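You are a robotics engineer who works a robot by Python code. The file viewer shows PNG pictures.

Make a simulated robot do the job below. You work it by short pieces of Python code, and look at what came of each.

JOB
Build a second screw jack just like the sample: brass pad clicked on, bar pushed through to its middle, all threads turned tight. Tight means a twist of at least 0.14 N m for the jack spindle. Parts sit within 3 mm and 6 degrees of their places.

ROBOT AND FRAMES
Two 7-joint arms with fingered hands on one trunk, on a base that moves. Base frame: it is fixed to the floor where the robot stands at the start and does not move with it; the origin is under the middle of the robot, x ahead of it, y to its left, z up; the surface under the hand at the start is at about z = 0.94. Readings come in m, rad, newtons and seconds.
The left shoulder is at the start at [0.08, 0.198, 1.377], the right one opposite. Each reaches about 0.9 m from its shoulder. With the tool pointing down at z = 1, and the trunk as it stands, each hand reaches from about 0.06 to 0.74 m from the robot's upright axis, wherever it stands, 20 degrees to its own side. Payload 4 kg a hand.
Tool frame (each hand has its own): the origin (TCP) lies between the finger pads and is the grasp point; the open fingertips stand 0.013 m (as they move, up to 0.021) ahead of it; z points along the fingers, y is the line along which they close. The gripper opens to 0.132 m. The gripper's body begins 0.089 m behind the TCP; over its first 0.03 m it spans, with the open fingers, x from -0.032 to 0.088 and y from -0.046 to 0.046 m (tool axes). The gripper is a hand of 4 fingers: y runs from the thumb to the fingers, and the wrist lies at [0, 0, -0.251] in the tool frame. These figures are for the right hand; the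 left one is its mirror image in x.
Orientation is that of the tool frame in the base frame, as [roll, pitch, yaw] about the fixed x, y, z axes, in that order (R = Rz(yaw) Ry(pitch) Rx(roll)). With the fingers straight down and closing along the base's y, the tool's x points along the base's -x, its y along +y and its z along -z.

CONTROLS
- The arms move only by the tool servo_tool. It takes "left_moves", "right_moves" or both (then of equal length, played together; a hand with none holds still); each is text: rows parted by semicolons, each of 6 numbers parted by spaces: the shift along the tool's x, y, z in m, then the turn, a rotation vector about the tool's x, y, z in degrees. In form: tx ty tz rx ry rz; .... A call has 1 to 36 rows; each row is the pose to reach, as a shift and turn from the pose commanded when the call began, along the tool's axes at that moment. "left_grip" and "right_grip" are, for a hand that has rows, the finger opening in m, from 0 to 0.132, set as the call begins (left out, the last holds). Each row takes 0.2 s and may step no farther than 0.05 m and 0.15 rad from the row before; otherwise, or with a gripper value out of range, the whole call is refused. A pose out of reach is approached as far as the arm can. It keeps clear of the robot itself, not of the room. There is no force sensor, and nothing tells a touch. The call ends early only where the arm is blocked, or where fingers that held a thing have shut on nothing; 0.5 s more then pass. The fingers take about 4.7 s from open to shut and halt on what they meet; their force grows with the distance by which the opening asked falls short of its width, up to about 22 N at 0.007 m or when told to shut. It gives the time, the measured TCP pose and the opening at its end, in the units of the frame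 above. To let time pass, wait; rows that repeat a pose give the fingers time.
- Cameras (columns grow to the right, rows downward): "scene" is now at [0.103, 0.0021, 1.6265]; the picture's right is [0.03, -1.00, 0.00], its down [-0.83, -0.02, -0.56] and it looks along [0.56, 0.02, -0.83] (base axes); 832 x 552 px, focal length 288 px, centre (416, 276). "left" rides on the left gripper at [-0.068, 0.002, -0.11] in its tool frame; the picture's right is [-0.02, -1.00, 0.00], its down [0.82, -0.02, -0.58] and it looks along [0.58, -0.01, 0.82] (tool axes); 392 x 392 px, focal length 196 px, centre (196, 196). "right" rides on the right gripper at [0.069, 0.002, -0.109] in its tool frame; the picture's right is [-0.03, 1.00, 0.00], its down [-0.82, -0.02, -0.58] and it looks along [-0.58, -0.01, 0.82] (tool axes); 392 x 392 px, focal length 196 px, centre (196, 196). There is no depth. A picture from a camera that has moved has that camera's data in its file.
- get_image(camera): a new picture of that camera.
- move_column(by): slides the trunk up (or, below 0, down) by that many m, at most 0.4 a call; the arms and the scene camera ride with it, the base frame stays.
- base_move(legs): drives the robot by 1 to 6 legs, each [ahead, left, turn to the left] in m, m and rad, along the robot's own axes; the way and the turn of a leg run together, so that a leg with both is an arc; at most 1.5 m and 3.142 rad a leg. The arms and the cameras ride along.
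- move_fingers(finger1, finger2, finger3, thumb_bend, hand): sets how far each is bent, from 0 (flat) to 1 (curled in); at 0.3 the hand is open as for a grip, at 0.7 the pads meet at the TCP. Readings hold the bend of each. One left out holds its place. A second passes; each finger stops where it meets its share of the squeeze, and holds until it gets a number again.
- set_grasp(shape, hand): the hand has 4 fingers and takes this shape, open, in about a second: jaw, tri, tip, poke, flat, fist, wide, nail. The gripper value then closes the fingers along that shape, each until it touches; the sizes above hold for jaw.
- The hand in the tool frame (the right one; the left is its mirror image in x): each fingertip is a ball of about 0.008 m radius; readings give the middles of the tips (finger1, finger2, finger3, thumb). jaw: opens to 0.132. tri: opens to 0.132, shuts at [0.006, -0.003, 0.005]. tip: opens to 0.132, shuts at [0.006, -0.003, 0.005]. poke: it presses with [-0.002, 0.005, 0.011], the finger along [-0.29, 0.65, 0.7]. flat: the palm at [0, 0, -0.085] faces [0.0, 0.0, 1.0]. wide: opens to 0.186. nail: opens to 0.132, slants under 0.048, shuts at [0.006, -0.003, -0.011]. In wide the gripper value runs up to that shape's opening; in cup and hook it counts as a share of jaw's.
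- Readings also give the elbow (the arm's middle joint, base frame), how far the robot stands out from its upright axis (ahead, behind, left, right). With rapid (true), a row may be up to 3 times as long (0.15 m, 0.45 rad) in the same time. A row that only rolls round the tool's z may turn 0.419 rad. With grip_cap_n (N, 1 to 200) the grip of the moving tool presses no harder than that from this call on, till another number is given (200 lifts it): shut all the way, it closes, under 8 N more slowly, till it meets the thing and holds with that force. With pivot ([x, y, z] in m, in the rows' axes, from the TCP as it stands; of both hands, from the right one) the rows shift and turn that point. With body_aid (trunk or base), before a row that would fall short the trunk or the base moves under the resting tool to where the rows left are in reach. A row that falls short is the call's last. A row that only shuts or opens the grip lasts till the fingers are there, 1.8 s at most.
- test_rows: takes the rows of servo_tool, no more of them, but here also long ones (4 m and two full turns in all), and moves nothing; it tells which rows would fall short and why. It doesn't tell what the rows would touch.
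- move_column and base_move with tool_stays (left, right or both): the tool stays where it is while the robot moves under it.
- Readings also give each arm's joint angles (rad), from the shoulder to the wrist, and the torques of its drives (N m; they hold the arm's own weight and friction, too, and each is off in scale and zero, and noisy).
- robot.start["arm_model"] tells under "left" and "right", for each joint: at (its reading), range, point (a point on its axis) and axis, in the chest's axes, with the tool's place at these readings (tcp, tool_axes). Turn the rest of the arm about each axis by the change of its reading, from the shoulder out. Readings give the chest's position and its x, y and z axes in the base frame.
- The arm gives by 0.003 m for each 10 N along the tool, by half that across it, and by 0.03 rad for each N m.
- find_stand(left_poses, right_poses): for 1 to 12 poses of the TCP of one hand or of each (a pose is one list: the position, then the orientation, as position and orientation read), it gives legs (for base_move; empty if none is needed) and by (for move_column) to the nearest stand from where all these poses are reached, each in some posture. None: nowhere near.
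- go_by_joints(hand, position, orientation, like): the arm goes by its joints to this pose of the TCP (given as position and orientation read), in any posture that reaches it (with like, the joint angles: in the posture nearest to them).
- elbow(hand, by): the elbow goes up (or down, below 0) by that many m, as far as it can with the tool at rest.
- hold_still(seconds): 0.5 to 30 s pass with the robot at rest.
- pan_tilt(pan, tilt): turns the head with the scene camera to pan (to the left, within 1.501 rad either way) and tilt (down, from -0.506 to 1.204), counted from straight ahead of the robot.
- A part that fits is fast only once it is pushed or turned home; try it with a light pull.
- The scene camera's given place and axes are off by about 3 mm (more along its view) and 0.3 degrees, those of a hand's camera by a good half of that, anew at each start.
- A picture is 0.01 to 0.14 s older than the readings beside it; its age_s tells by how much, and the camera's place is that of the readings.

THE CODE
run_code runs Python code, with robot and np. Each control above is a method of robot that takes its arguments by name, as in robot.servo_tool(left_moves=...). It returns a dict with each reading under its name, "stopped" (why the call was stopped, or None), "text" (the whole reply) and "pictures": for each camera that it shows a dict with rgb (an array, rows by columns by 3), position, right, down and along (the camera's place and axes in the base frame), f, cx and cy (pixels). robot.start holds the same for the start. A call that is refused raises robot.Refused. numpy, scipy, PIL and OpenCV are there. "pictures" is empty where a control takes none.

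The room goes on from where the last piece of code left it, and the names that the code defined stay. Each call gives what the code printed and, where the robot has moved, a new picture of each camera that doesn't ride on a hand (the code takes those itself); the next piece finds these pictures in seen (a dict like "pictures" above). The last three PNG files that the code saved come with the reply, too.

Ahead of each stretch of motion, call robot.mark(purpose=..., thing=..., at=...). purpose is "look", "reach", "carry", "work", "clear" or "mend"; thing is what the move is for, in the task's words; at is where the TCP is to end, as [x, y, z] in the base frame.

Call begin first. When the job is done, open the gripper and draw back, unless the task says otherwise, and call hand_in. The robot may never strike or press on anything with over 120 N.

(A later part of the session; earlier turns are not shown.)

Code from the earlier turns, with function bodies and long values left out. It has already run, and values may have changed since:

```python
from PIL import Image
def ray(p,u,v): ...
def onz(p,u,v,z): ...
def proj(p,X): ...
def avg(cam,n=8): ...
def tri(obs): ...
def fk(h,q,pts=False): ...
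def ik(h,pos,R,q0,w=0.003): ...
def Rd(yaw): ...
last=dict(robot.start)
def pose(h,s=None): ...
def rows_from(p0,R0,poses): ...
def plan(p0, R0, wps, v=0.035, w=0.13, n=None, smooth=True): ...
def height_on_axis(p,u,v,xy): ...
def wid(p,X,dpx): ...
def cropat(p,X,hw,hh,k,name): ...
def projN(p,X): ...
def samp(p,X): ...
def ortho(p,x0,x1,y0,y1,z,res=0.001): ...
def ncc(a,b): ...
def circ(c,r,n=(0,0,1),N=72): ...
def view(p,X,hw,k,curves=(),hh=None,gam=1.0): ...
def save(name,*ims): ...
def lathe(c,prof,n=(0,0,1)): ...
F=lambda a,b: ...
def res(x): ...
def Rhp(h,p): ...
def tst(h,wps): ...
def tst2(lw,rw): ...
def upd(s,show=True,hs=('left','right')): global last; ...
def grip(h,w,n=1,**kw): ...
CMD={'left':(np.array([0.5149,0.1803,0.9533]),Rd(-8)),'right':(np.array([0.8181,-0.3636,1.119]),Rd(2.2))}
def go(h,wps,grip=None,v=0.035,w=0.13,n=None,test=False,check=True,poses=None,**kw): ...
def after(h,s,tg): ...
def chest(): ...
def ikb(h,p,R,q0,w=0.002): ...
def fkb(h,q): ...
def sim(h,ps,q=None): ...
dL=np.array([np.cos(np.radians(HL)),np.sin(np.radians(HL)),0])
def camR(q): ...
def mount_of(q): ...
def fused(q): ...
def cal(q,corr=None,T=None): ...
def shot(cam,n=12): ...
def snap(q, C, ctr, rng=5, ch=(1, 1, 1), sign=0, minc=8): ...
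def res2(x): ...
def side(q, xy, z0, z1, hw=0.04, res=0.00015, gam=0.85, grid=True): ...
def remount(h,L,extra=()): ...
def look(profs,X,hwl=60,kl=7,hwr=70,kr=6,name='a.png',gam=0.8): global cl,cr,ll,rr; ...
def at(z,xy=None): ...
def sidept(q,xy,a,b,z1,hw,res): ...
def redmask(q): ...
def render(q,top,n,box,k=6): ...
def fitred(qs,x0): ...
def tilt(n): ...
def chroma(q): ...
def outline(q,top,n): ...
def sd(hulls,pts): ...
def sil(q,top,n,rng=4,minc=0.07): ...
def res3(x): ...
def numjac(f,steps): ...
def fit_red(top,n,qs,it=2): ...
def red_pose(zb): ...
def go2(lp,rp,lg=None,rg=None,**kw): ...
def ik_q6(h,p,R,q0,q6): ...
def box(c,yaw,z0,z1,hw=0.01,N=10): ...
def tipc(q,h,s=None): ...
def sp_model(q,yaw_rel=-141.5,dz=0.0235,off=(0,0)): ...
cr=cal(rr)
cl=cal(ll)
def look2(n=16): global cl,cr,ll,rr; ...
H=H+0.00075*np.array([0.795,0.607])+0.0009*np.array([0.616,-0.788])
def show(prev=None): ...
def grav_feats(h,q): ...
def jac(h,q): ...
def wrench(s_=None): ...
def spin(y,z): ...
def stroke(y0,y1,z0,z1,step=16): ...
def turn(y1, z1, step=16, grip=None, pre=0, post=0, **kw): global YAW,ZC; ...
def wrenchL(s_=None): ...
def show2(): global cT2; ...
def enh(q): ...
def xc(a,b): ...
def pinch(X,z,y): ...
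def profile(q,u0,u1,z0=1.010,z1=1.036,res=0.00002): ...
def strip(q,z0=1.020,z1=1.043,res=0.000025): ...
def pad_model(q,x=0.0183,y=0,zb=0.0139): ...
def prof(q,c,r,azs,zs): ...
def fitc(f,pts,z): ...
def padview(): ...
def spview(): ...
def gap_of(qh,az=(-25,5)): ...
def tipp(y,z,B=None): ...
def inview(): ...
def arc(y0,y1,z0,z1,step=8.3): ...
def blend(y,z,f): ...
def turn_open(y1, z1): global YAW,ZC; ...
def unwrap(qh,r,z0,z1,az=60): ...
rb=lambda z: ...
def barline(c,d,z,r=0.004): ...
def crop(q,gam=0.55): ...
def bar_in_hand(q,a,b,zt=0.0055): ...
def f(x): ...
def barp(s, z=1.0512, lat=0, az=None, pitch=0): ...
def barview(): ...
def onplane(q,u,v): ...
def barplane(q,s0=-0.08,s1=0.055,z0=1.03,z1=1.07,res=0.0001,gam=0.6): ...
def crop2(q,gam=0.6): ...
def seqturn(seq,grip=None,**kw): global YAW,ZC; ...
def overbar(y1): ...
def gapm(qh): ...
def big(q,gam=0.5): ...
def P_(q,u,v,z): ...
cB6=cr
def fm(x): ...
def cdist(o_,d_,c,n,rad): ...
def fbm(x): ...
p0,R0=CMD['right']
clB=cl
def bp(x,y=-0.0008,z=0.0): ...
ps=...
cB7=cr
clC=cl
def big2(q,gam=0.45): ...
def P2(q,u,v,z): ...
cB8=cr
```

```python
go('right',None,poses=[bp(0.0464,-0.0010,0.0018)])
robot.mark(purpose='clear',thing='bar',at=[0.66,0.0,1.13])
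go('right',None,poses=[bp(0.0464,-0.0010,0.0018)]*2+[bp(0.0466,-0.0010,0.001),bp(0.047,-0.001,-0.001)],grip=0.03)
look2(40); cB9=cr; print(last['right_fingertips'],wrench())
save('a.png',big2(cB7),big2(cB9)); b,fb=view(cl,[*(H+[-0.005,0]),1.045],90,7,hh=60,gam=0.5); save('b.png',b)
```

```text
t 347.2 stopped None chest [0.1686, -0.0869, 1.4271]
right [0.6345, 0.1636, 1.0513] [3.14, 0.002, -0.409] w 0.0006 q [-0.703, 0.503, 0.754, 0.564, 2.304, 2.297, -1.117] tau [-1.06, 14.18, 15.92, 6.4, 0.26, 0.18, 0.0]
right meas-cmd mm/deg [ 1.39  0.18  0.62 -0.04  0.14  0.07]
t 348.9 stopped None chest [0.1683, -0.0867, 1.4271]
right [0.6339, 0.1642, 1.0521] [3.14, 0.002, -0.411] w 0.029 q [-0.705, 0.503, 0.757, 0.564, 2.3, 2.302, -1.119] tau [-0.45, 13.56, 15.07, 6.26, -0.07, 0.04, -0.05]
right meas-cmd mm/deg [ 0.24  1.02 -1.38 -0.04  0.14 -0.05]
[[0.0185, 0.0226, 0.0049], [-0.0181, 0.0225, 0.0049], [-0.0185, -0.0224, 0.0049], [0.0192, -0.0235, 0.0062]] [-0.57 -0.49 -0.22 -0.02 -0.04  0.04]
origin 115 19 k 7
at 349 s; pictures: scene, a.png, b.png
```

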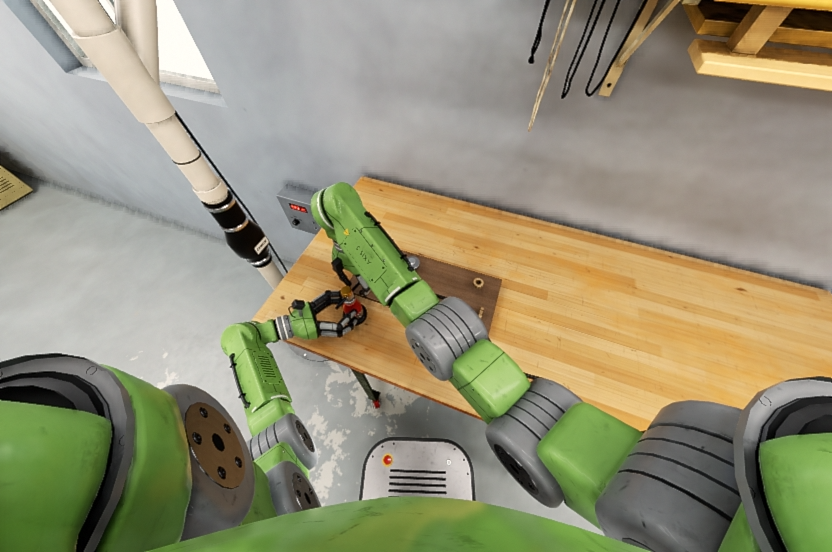

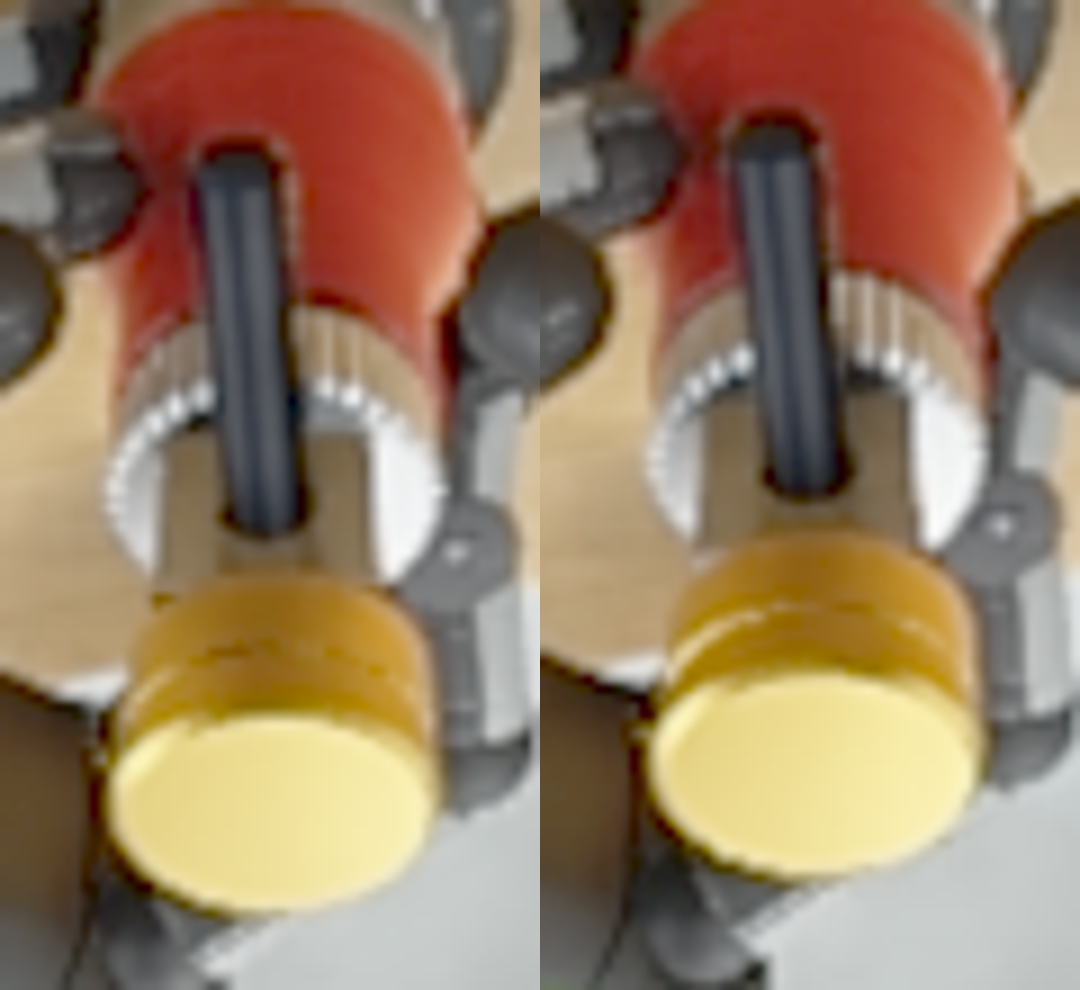

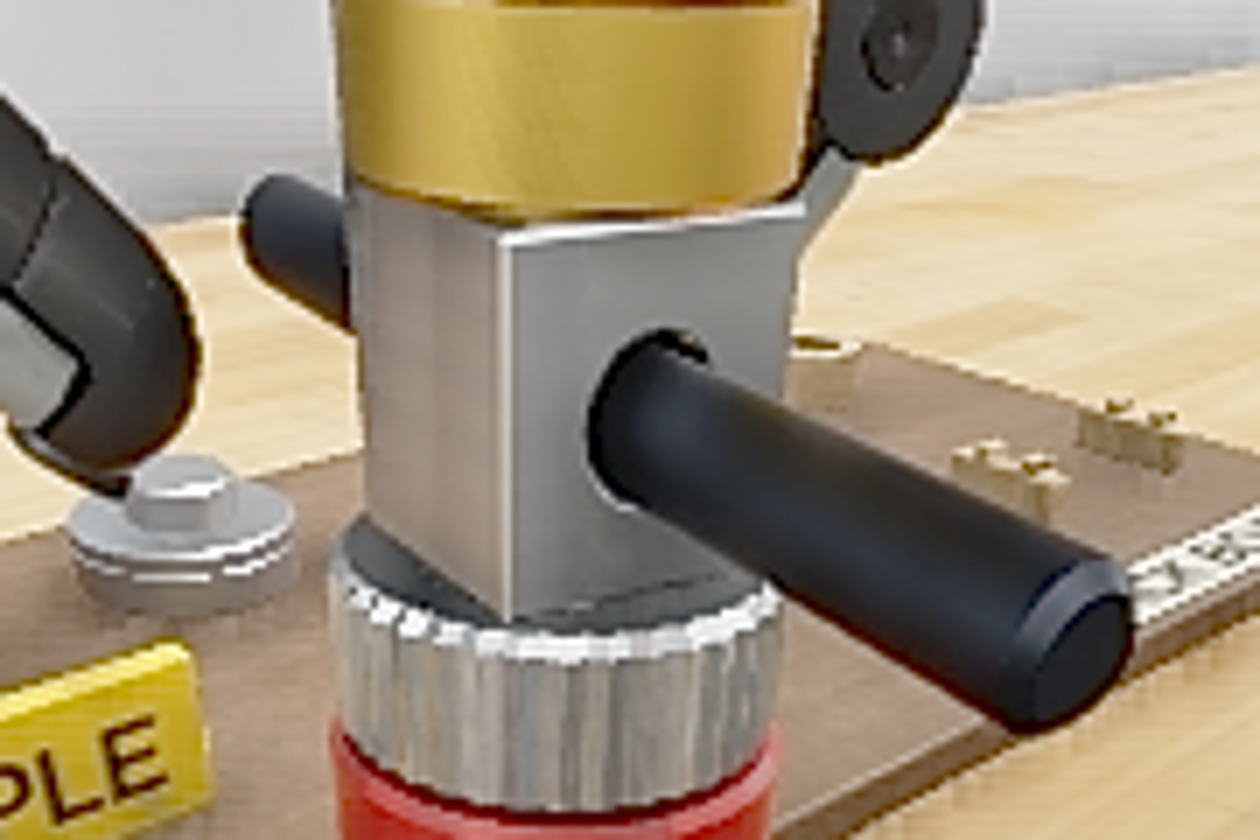

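```python
print('rear out',(P2(cB9,775-540,157,1.0505)-P2(cB9,806-540,494,1.0505))[0],'w',np.linalg.norm(P2(cB9,700-540,494,1.0505)-P2(cB9,918-540,494,1.0505)))
pl,Rl=CMD['left']; clD=cl
robot.mark(purpose='clear',thing='jack body',at=(pl-0.09*np.r_[dL[:2],0]+[0,0,0.03]).tolist())
grip('left',0.085,n=1)
look2(40); cB10=cr
save('a.png',big2(cB9),big2(cB10))
save('b.png',*[view(x,[*H,0.995],75,5,hh=105,gam=0.6)[0] for x in (clD,cl)])
```

```text
rear out 0.03548353198329651 w 0.01928167114668429
t 351.3 stopped None chest [0.17, -0.0863, 1.4272]
left [0.5876, 0.1856, 0.9833] [-3.129, 1.365, 2.245] w 0.0825 q [0.674, -0.304, 0.696, 1.004, 2.066, -2.131, 0.522] tau [-1.81, 7.0, 9.77, 6.75, 0.91, 0.63, -0.15]
[[-0.0175, 0.0518, 0.0043], [0.0178, 0.0507, 0.0054], [0.0185, -0.0499, 0.0062], [-0.0188, -0.0504, 0.0057]] [0.44, 0.44, 0.44, 0.46]
origin 118 61 k 5
origin 118 61 k 5
at 351 s; pictures: scene, a.png, b.png
```

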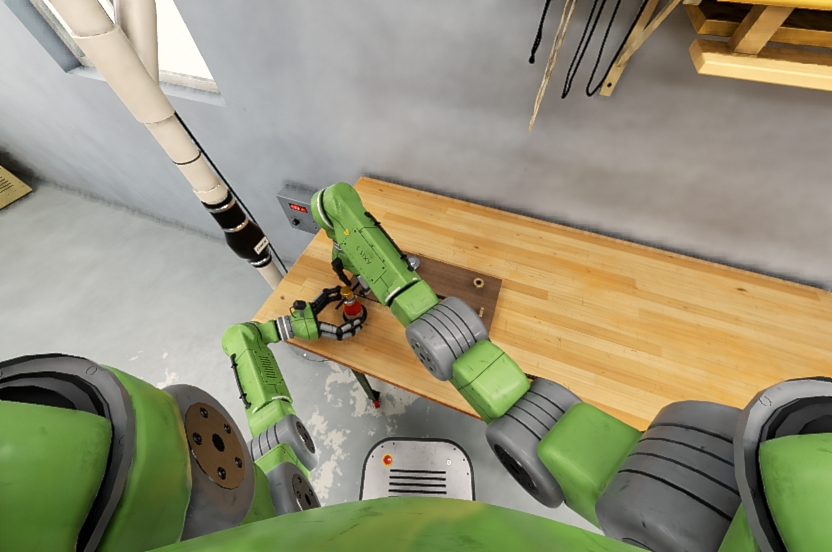

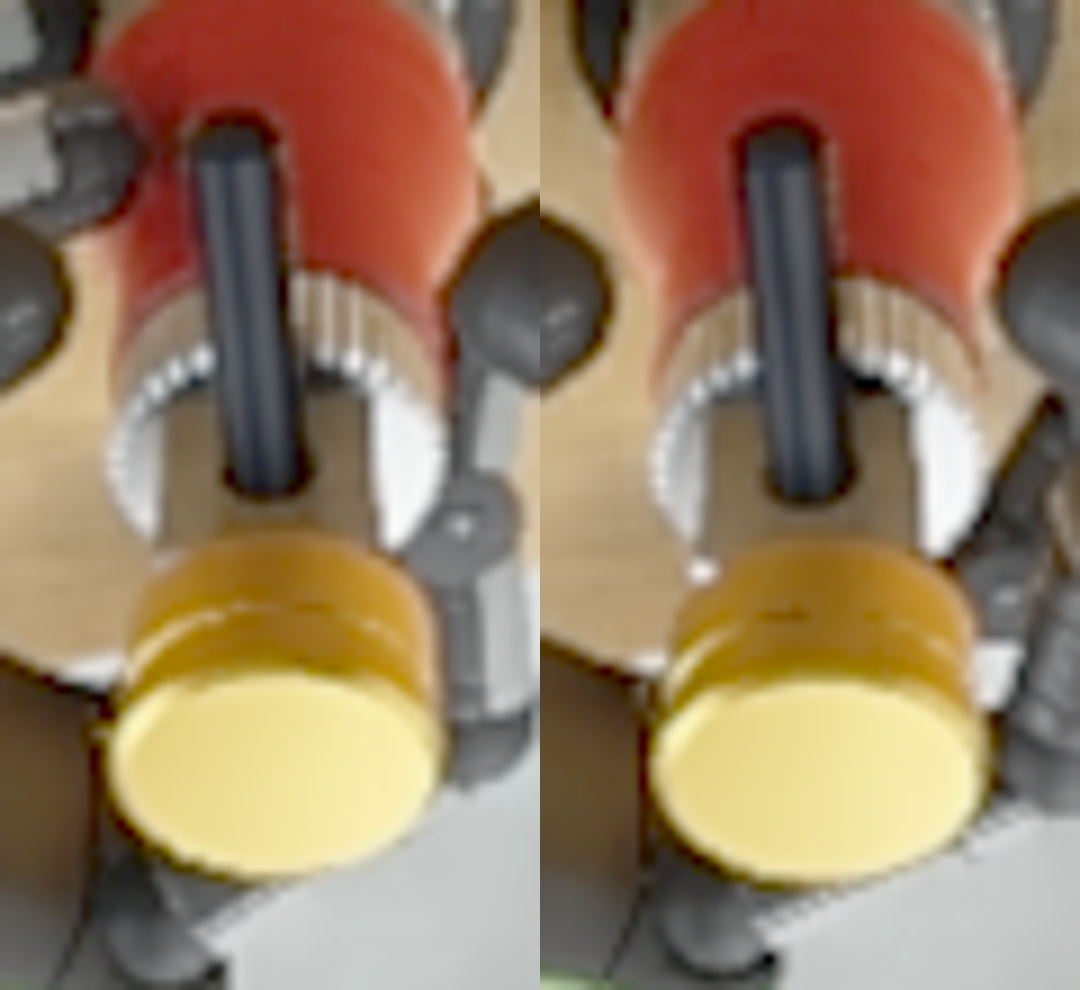

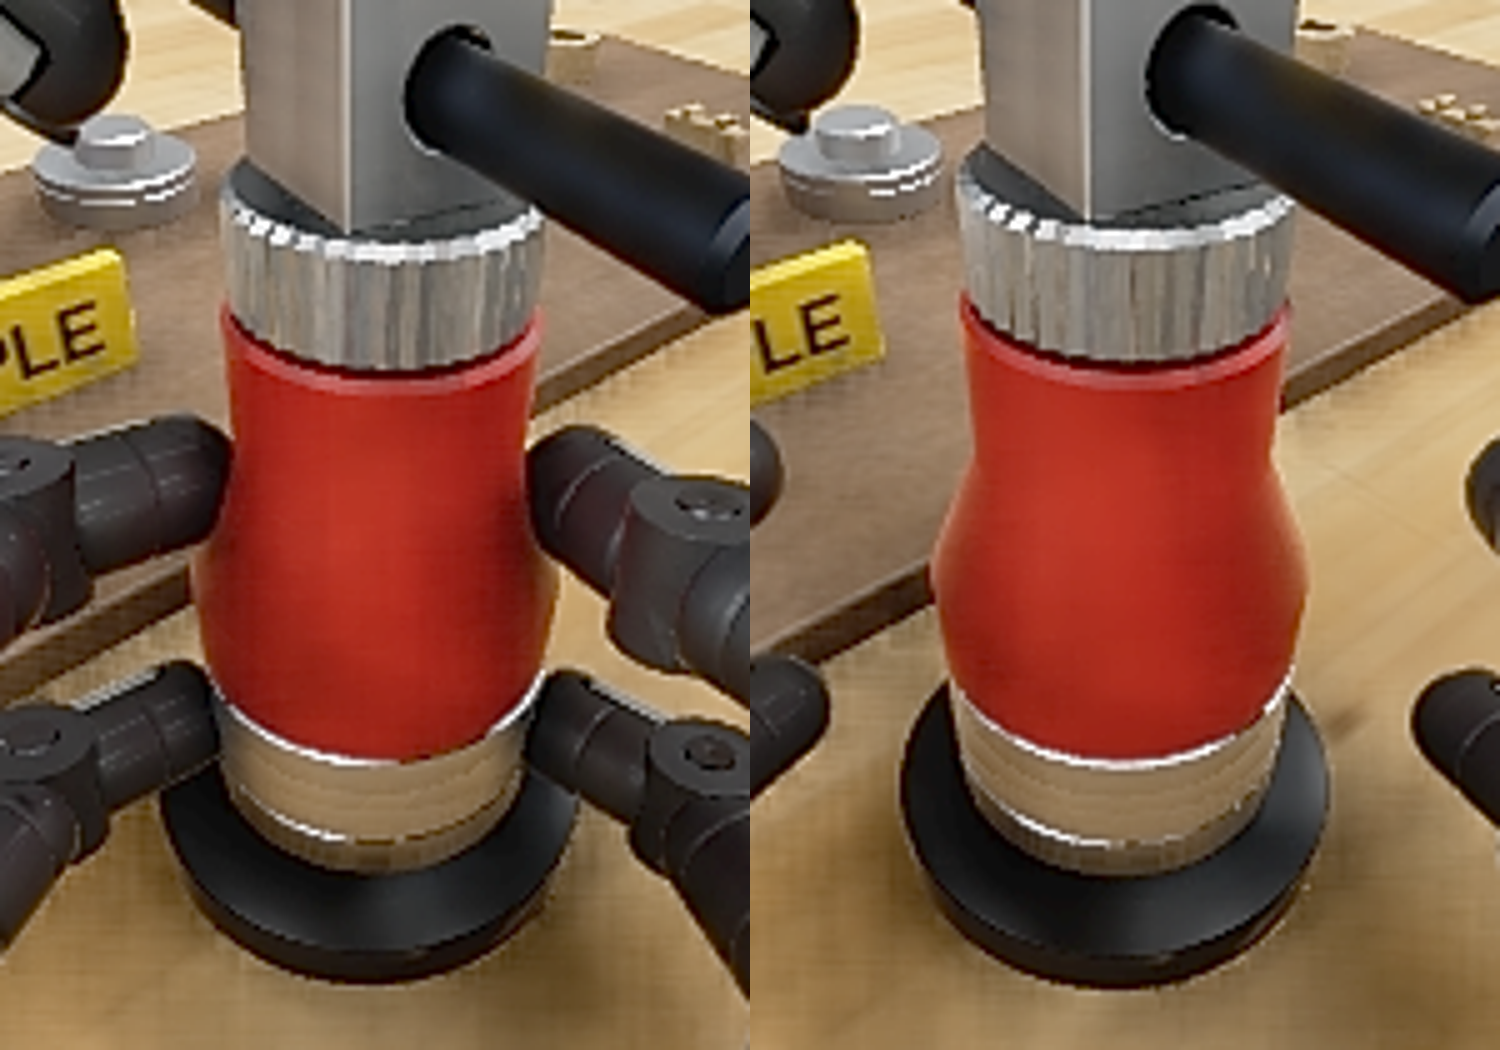

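```python
dl=np.r_[dL[:2],0]
lw=[(pl-0.05*dl+[0,0,0.003],Rl),(pl-0.10*dl+[0.01,0.008,0.02],Rl)]
pr,Rr=CMD['right']
rw=[(pr+Rr@[0.012,0,-0.022],Rr),(np.array([0.652,0.11,1.095]),Rd(150)),(np.array([0.65,0.0,1.10]),Rd(135))]
lp=plan(pl,Rl,lw,0.03,0.12,9); rp=plan(pr,Rr,rw,0.03,0.12,9)
t_=robot.test_rows(left_moves=rows_from(pl,Rl,lp),right_moves=rows_from(pr,Rr,rp))['text']; print(t_)
if 'fall short' not in t_:
    robot.mark(purpose='clear',thing='screw jack',at=rw[-1][0].tolist())
    go2(lp,rp,0.10,0.07)
    ll=shot('left',30); cl=cal(ll); rr=shot('right',30); cr=cal(rr)
    save('a.png',np.array(Image.fromarray(cl['rgb']).resize((900,900),Image.BICUBIC)),np.array(Image.fromarray(cr['rgb'][::-1,::-1]).resize((900,900),Image.BICUBIC)))
    save('b.png',side(cl,H,0.925,1.08,0.05,0.00018,0.75),side(cl,[0.79,0.155],0.937,1.092,0.05,0.00018,0.75))
```

```text
every row is in reach
left fingertips at the last pose, as now bent (base frame): [[0.582, 0.296, 1.021], [0.577, 0.302, 0.985], [0.498, 0.239, 0.985], [0.502, 0.234, 1.022]]
right fingertips at the last pose, as now bent (base frame): [[0.647, -0.029, 1.094], [0.622, -0.003, 1.094], [0.654, 0.029, 1.094], [0.68, 0.003, 1.093]]
t 353.5 stopped None chest [0.1691, -0.086, 1.4296]
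left [0.5359, 0.2735, 1.0036] [-3.129, 1.365, 2.245] w 0.0989 q [0.929, -0.168, 0.719, 0.86, 2.327, -2.583, 0.785] tau [-1.98, 9.36, 9.75, 5.99, 0.86, 0.8, -0.31]
right [0.6515, -0.0006, 1.0994] [-3.14, -0.003, -0.786] w 0.0693 q [-0.447, -0.073, 1.445, 0.602, 2.082, 2.592, -1.218] tau [-0.78, 9.46, 14.66, 6.1, -0.13, 0.05, -0.07]
left meas-cmd mm/deg [ 0.41  1.13  0.08 -0.14 -0.03 -0.  ]
right meas-cmd mm/deg [ 1.5  -0.6  -0.6  -0.06 -0.19 -0.03]
at 353 s; pictures: scene, a.png, b.png
```

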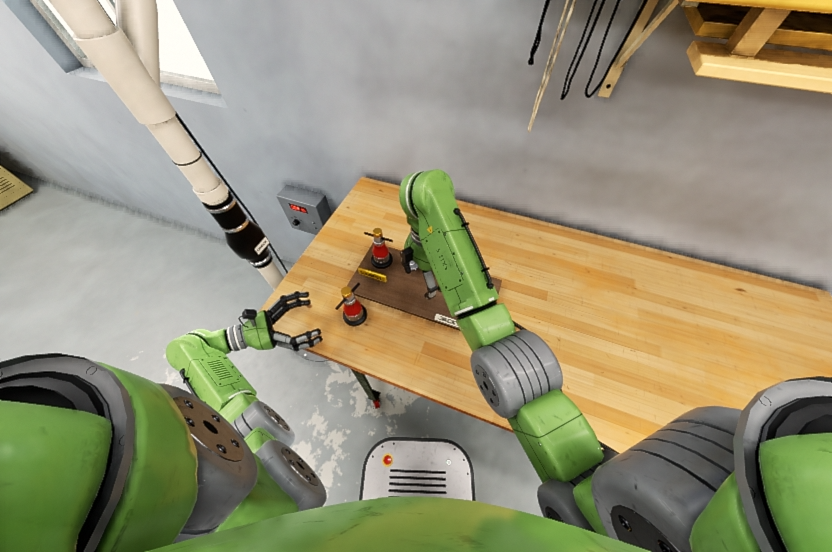

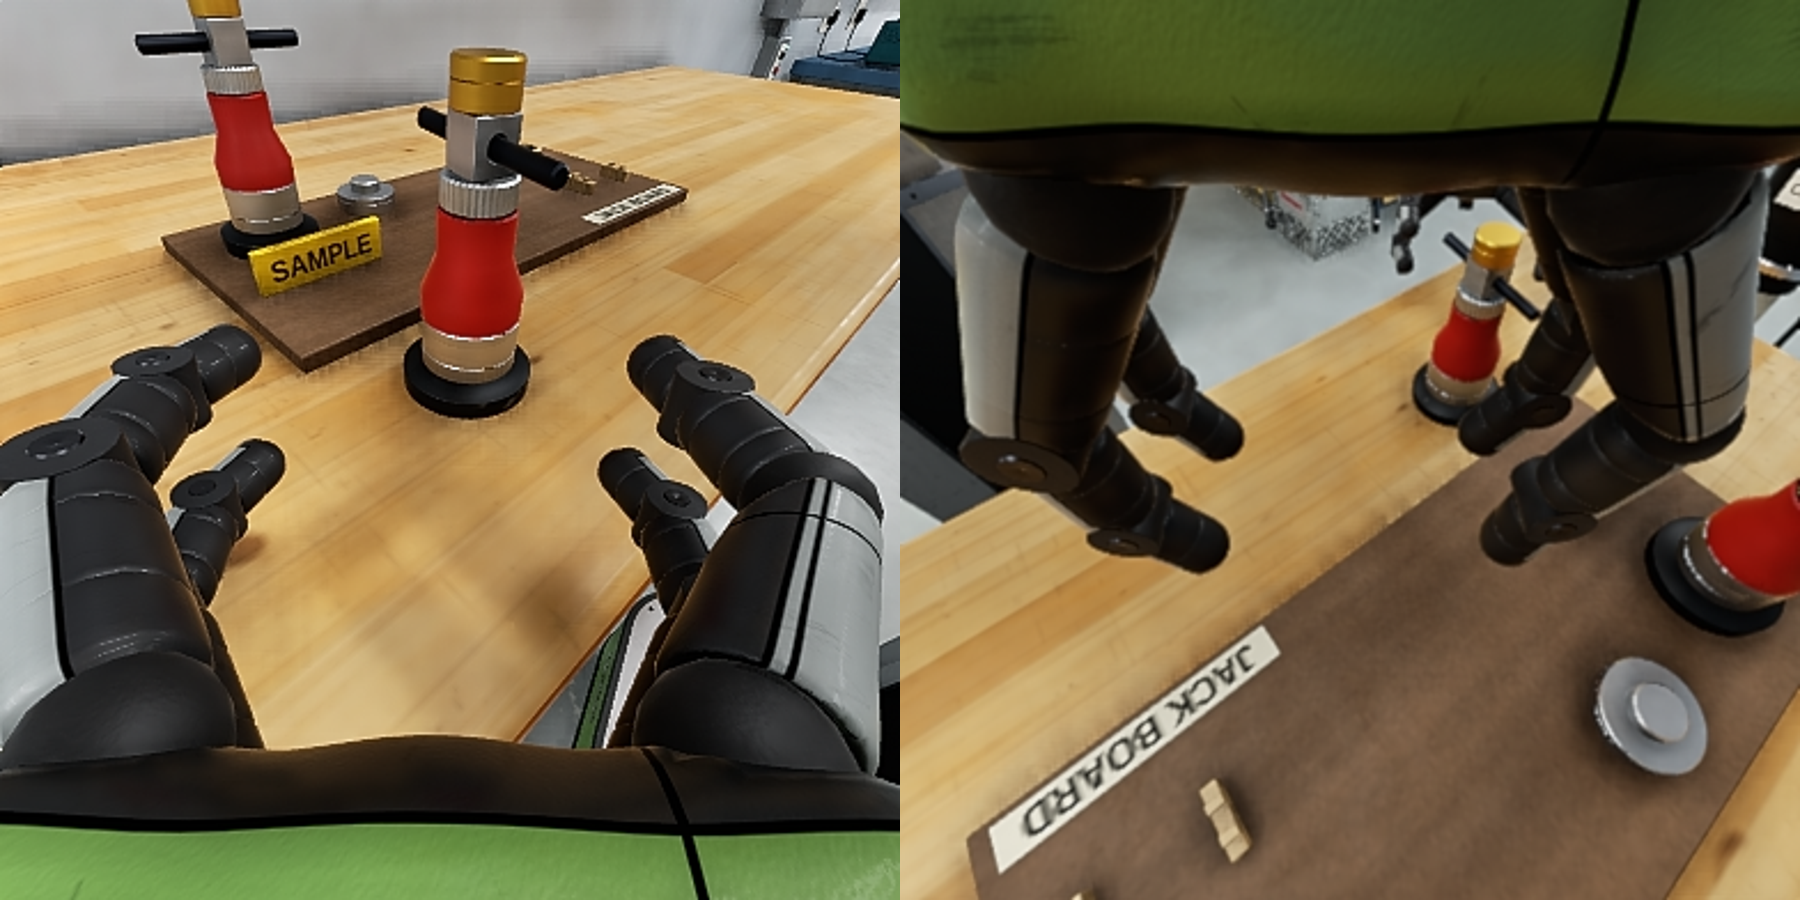

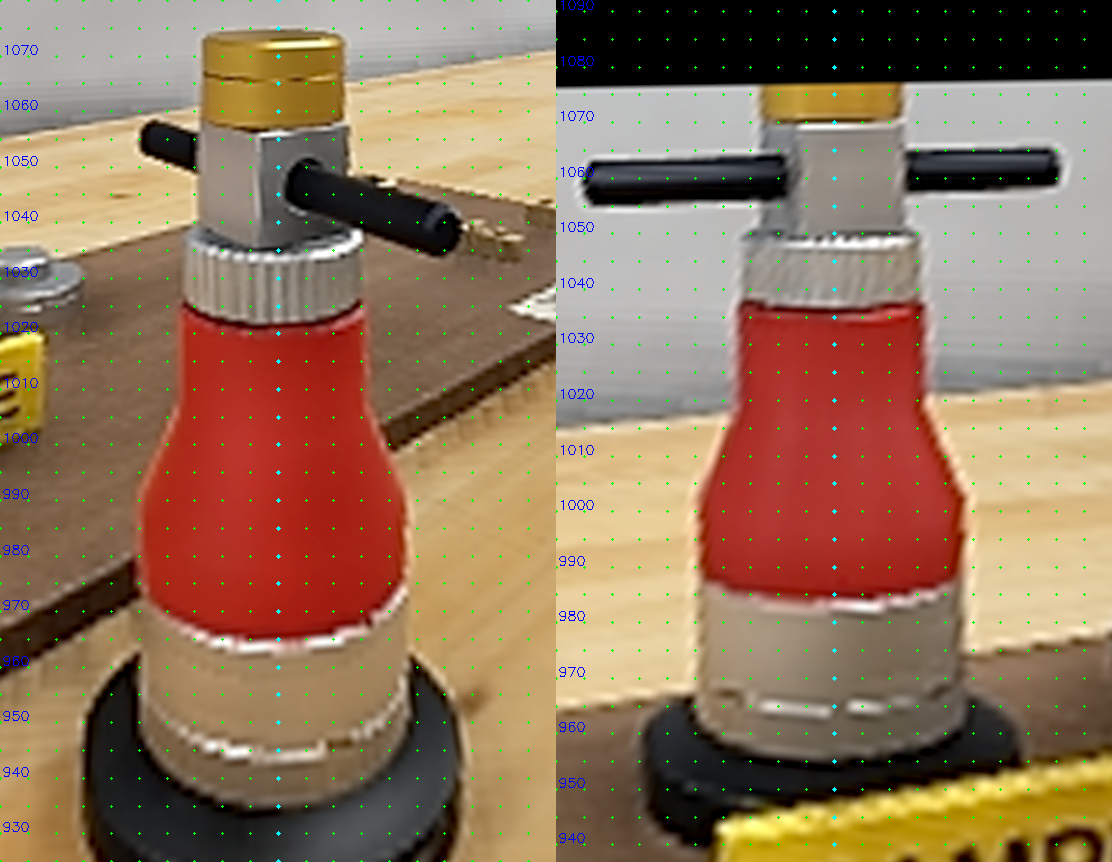

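```python
a,fa=view(cl,[*H,1.046],45,10,gam=0.7); b,fb=view(cr,[*H,1.046],30,15,gam=0.7); save('a.png',a,b)
sc=shot('scene',40); c_,fs=view(sc,[*H,1.046],22,20,gam=0.8); save('b.png',c_)
```

```text
origin 165 20 k 10
origin 107 240 k 15
origin 324 274 k 20
at 353 s; pictures: a.png, b.png
```

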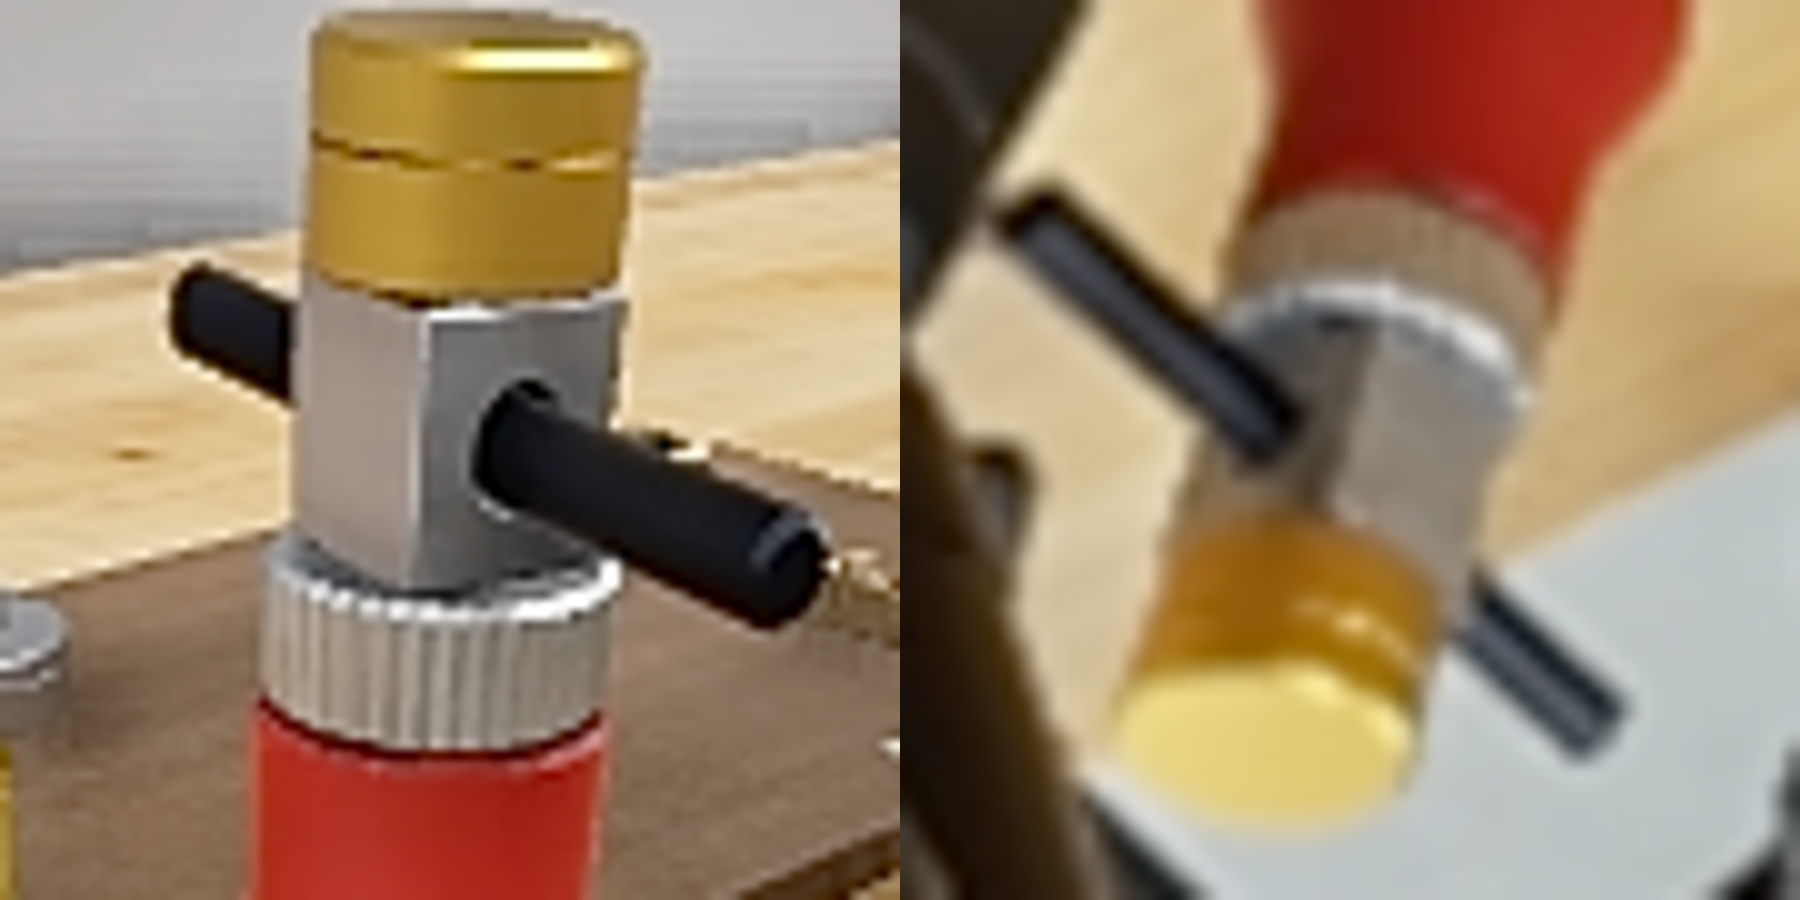

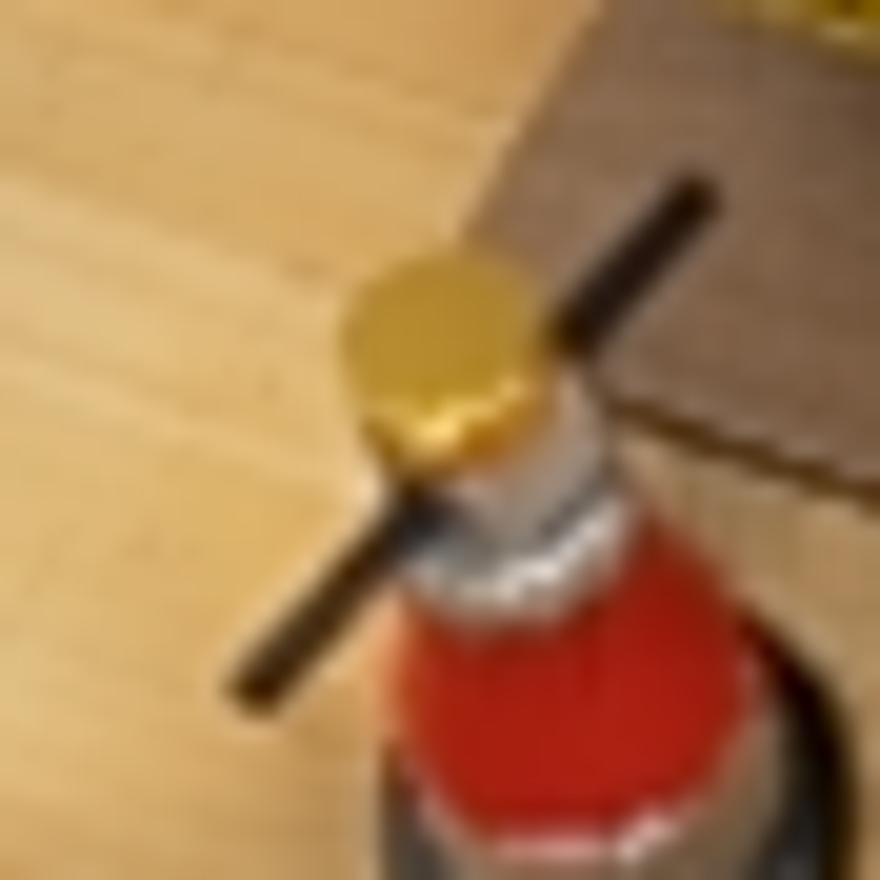

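```python
F,rf=tri([fa(789,577),fb(1602-900,733)]); B_,rb2=tri([fa(197,308),fb(1026-900,210)]); T_,rt=tri([fa(477,33),fb(1265-900,752)])
u=(F-B_)/np.linalg.norm(F-B_); print(F,rf,B_,rb2,T_,rt); print('length',np.linalg.norm(F-B_),'offset mm',1000*((F+B_)/2-T_)[:2]@u[:2],'slope deg',np.degrees(np.arcsin(u[2])))
```

```text
[0.54800127 0.19992355 1.04893198] [0.0003, 0.0003] [0.63232645 0.16695495 1.04895832] [0.0003, 0.0003] [0.58998776 0.18355656 1.07374321] [0.0003, 0.0003]
length 0.09054096147915788 offset mm -0.20673300893095498 slope deg -0.0166668198554705
at 353 s; pictures: none, as the robot has not moved
```

Request:
hand_in()

```text
Handed in.
```

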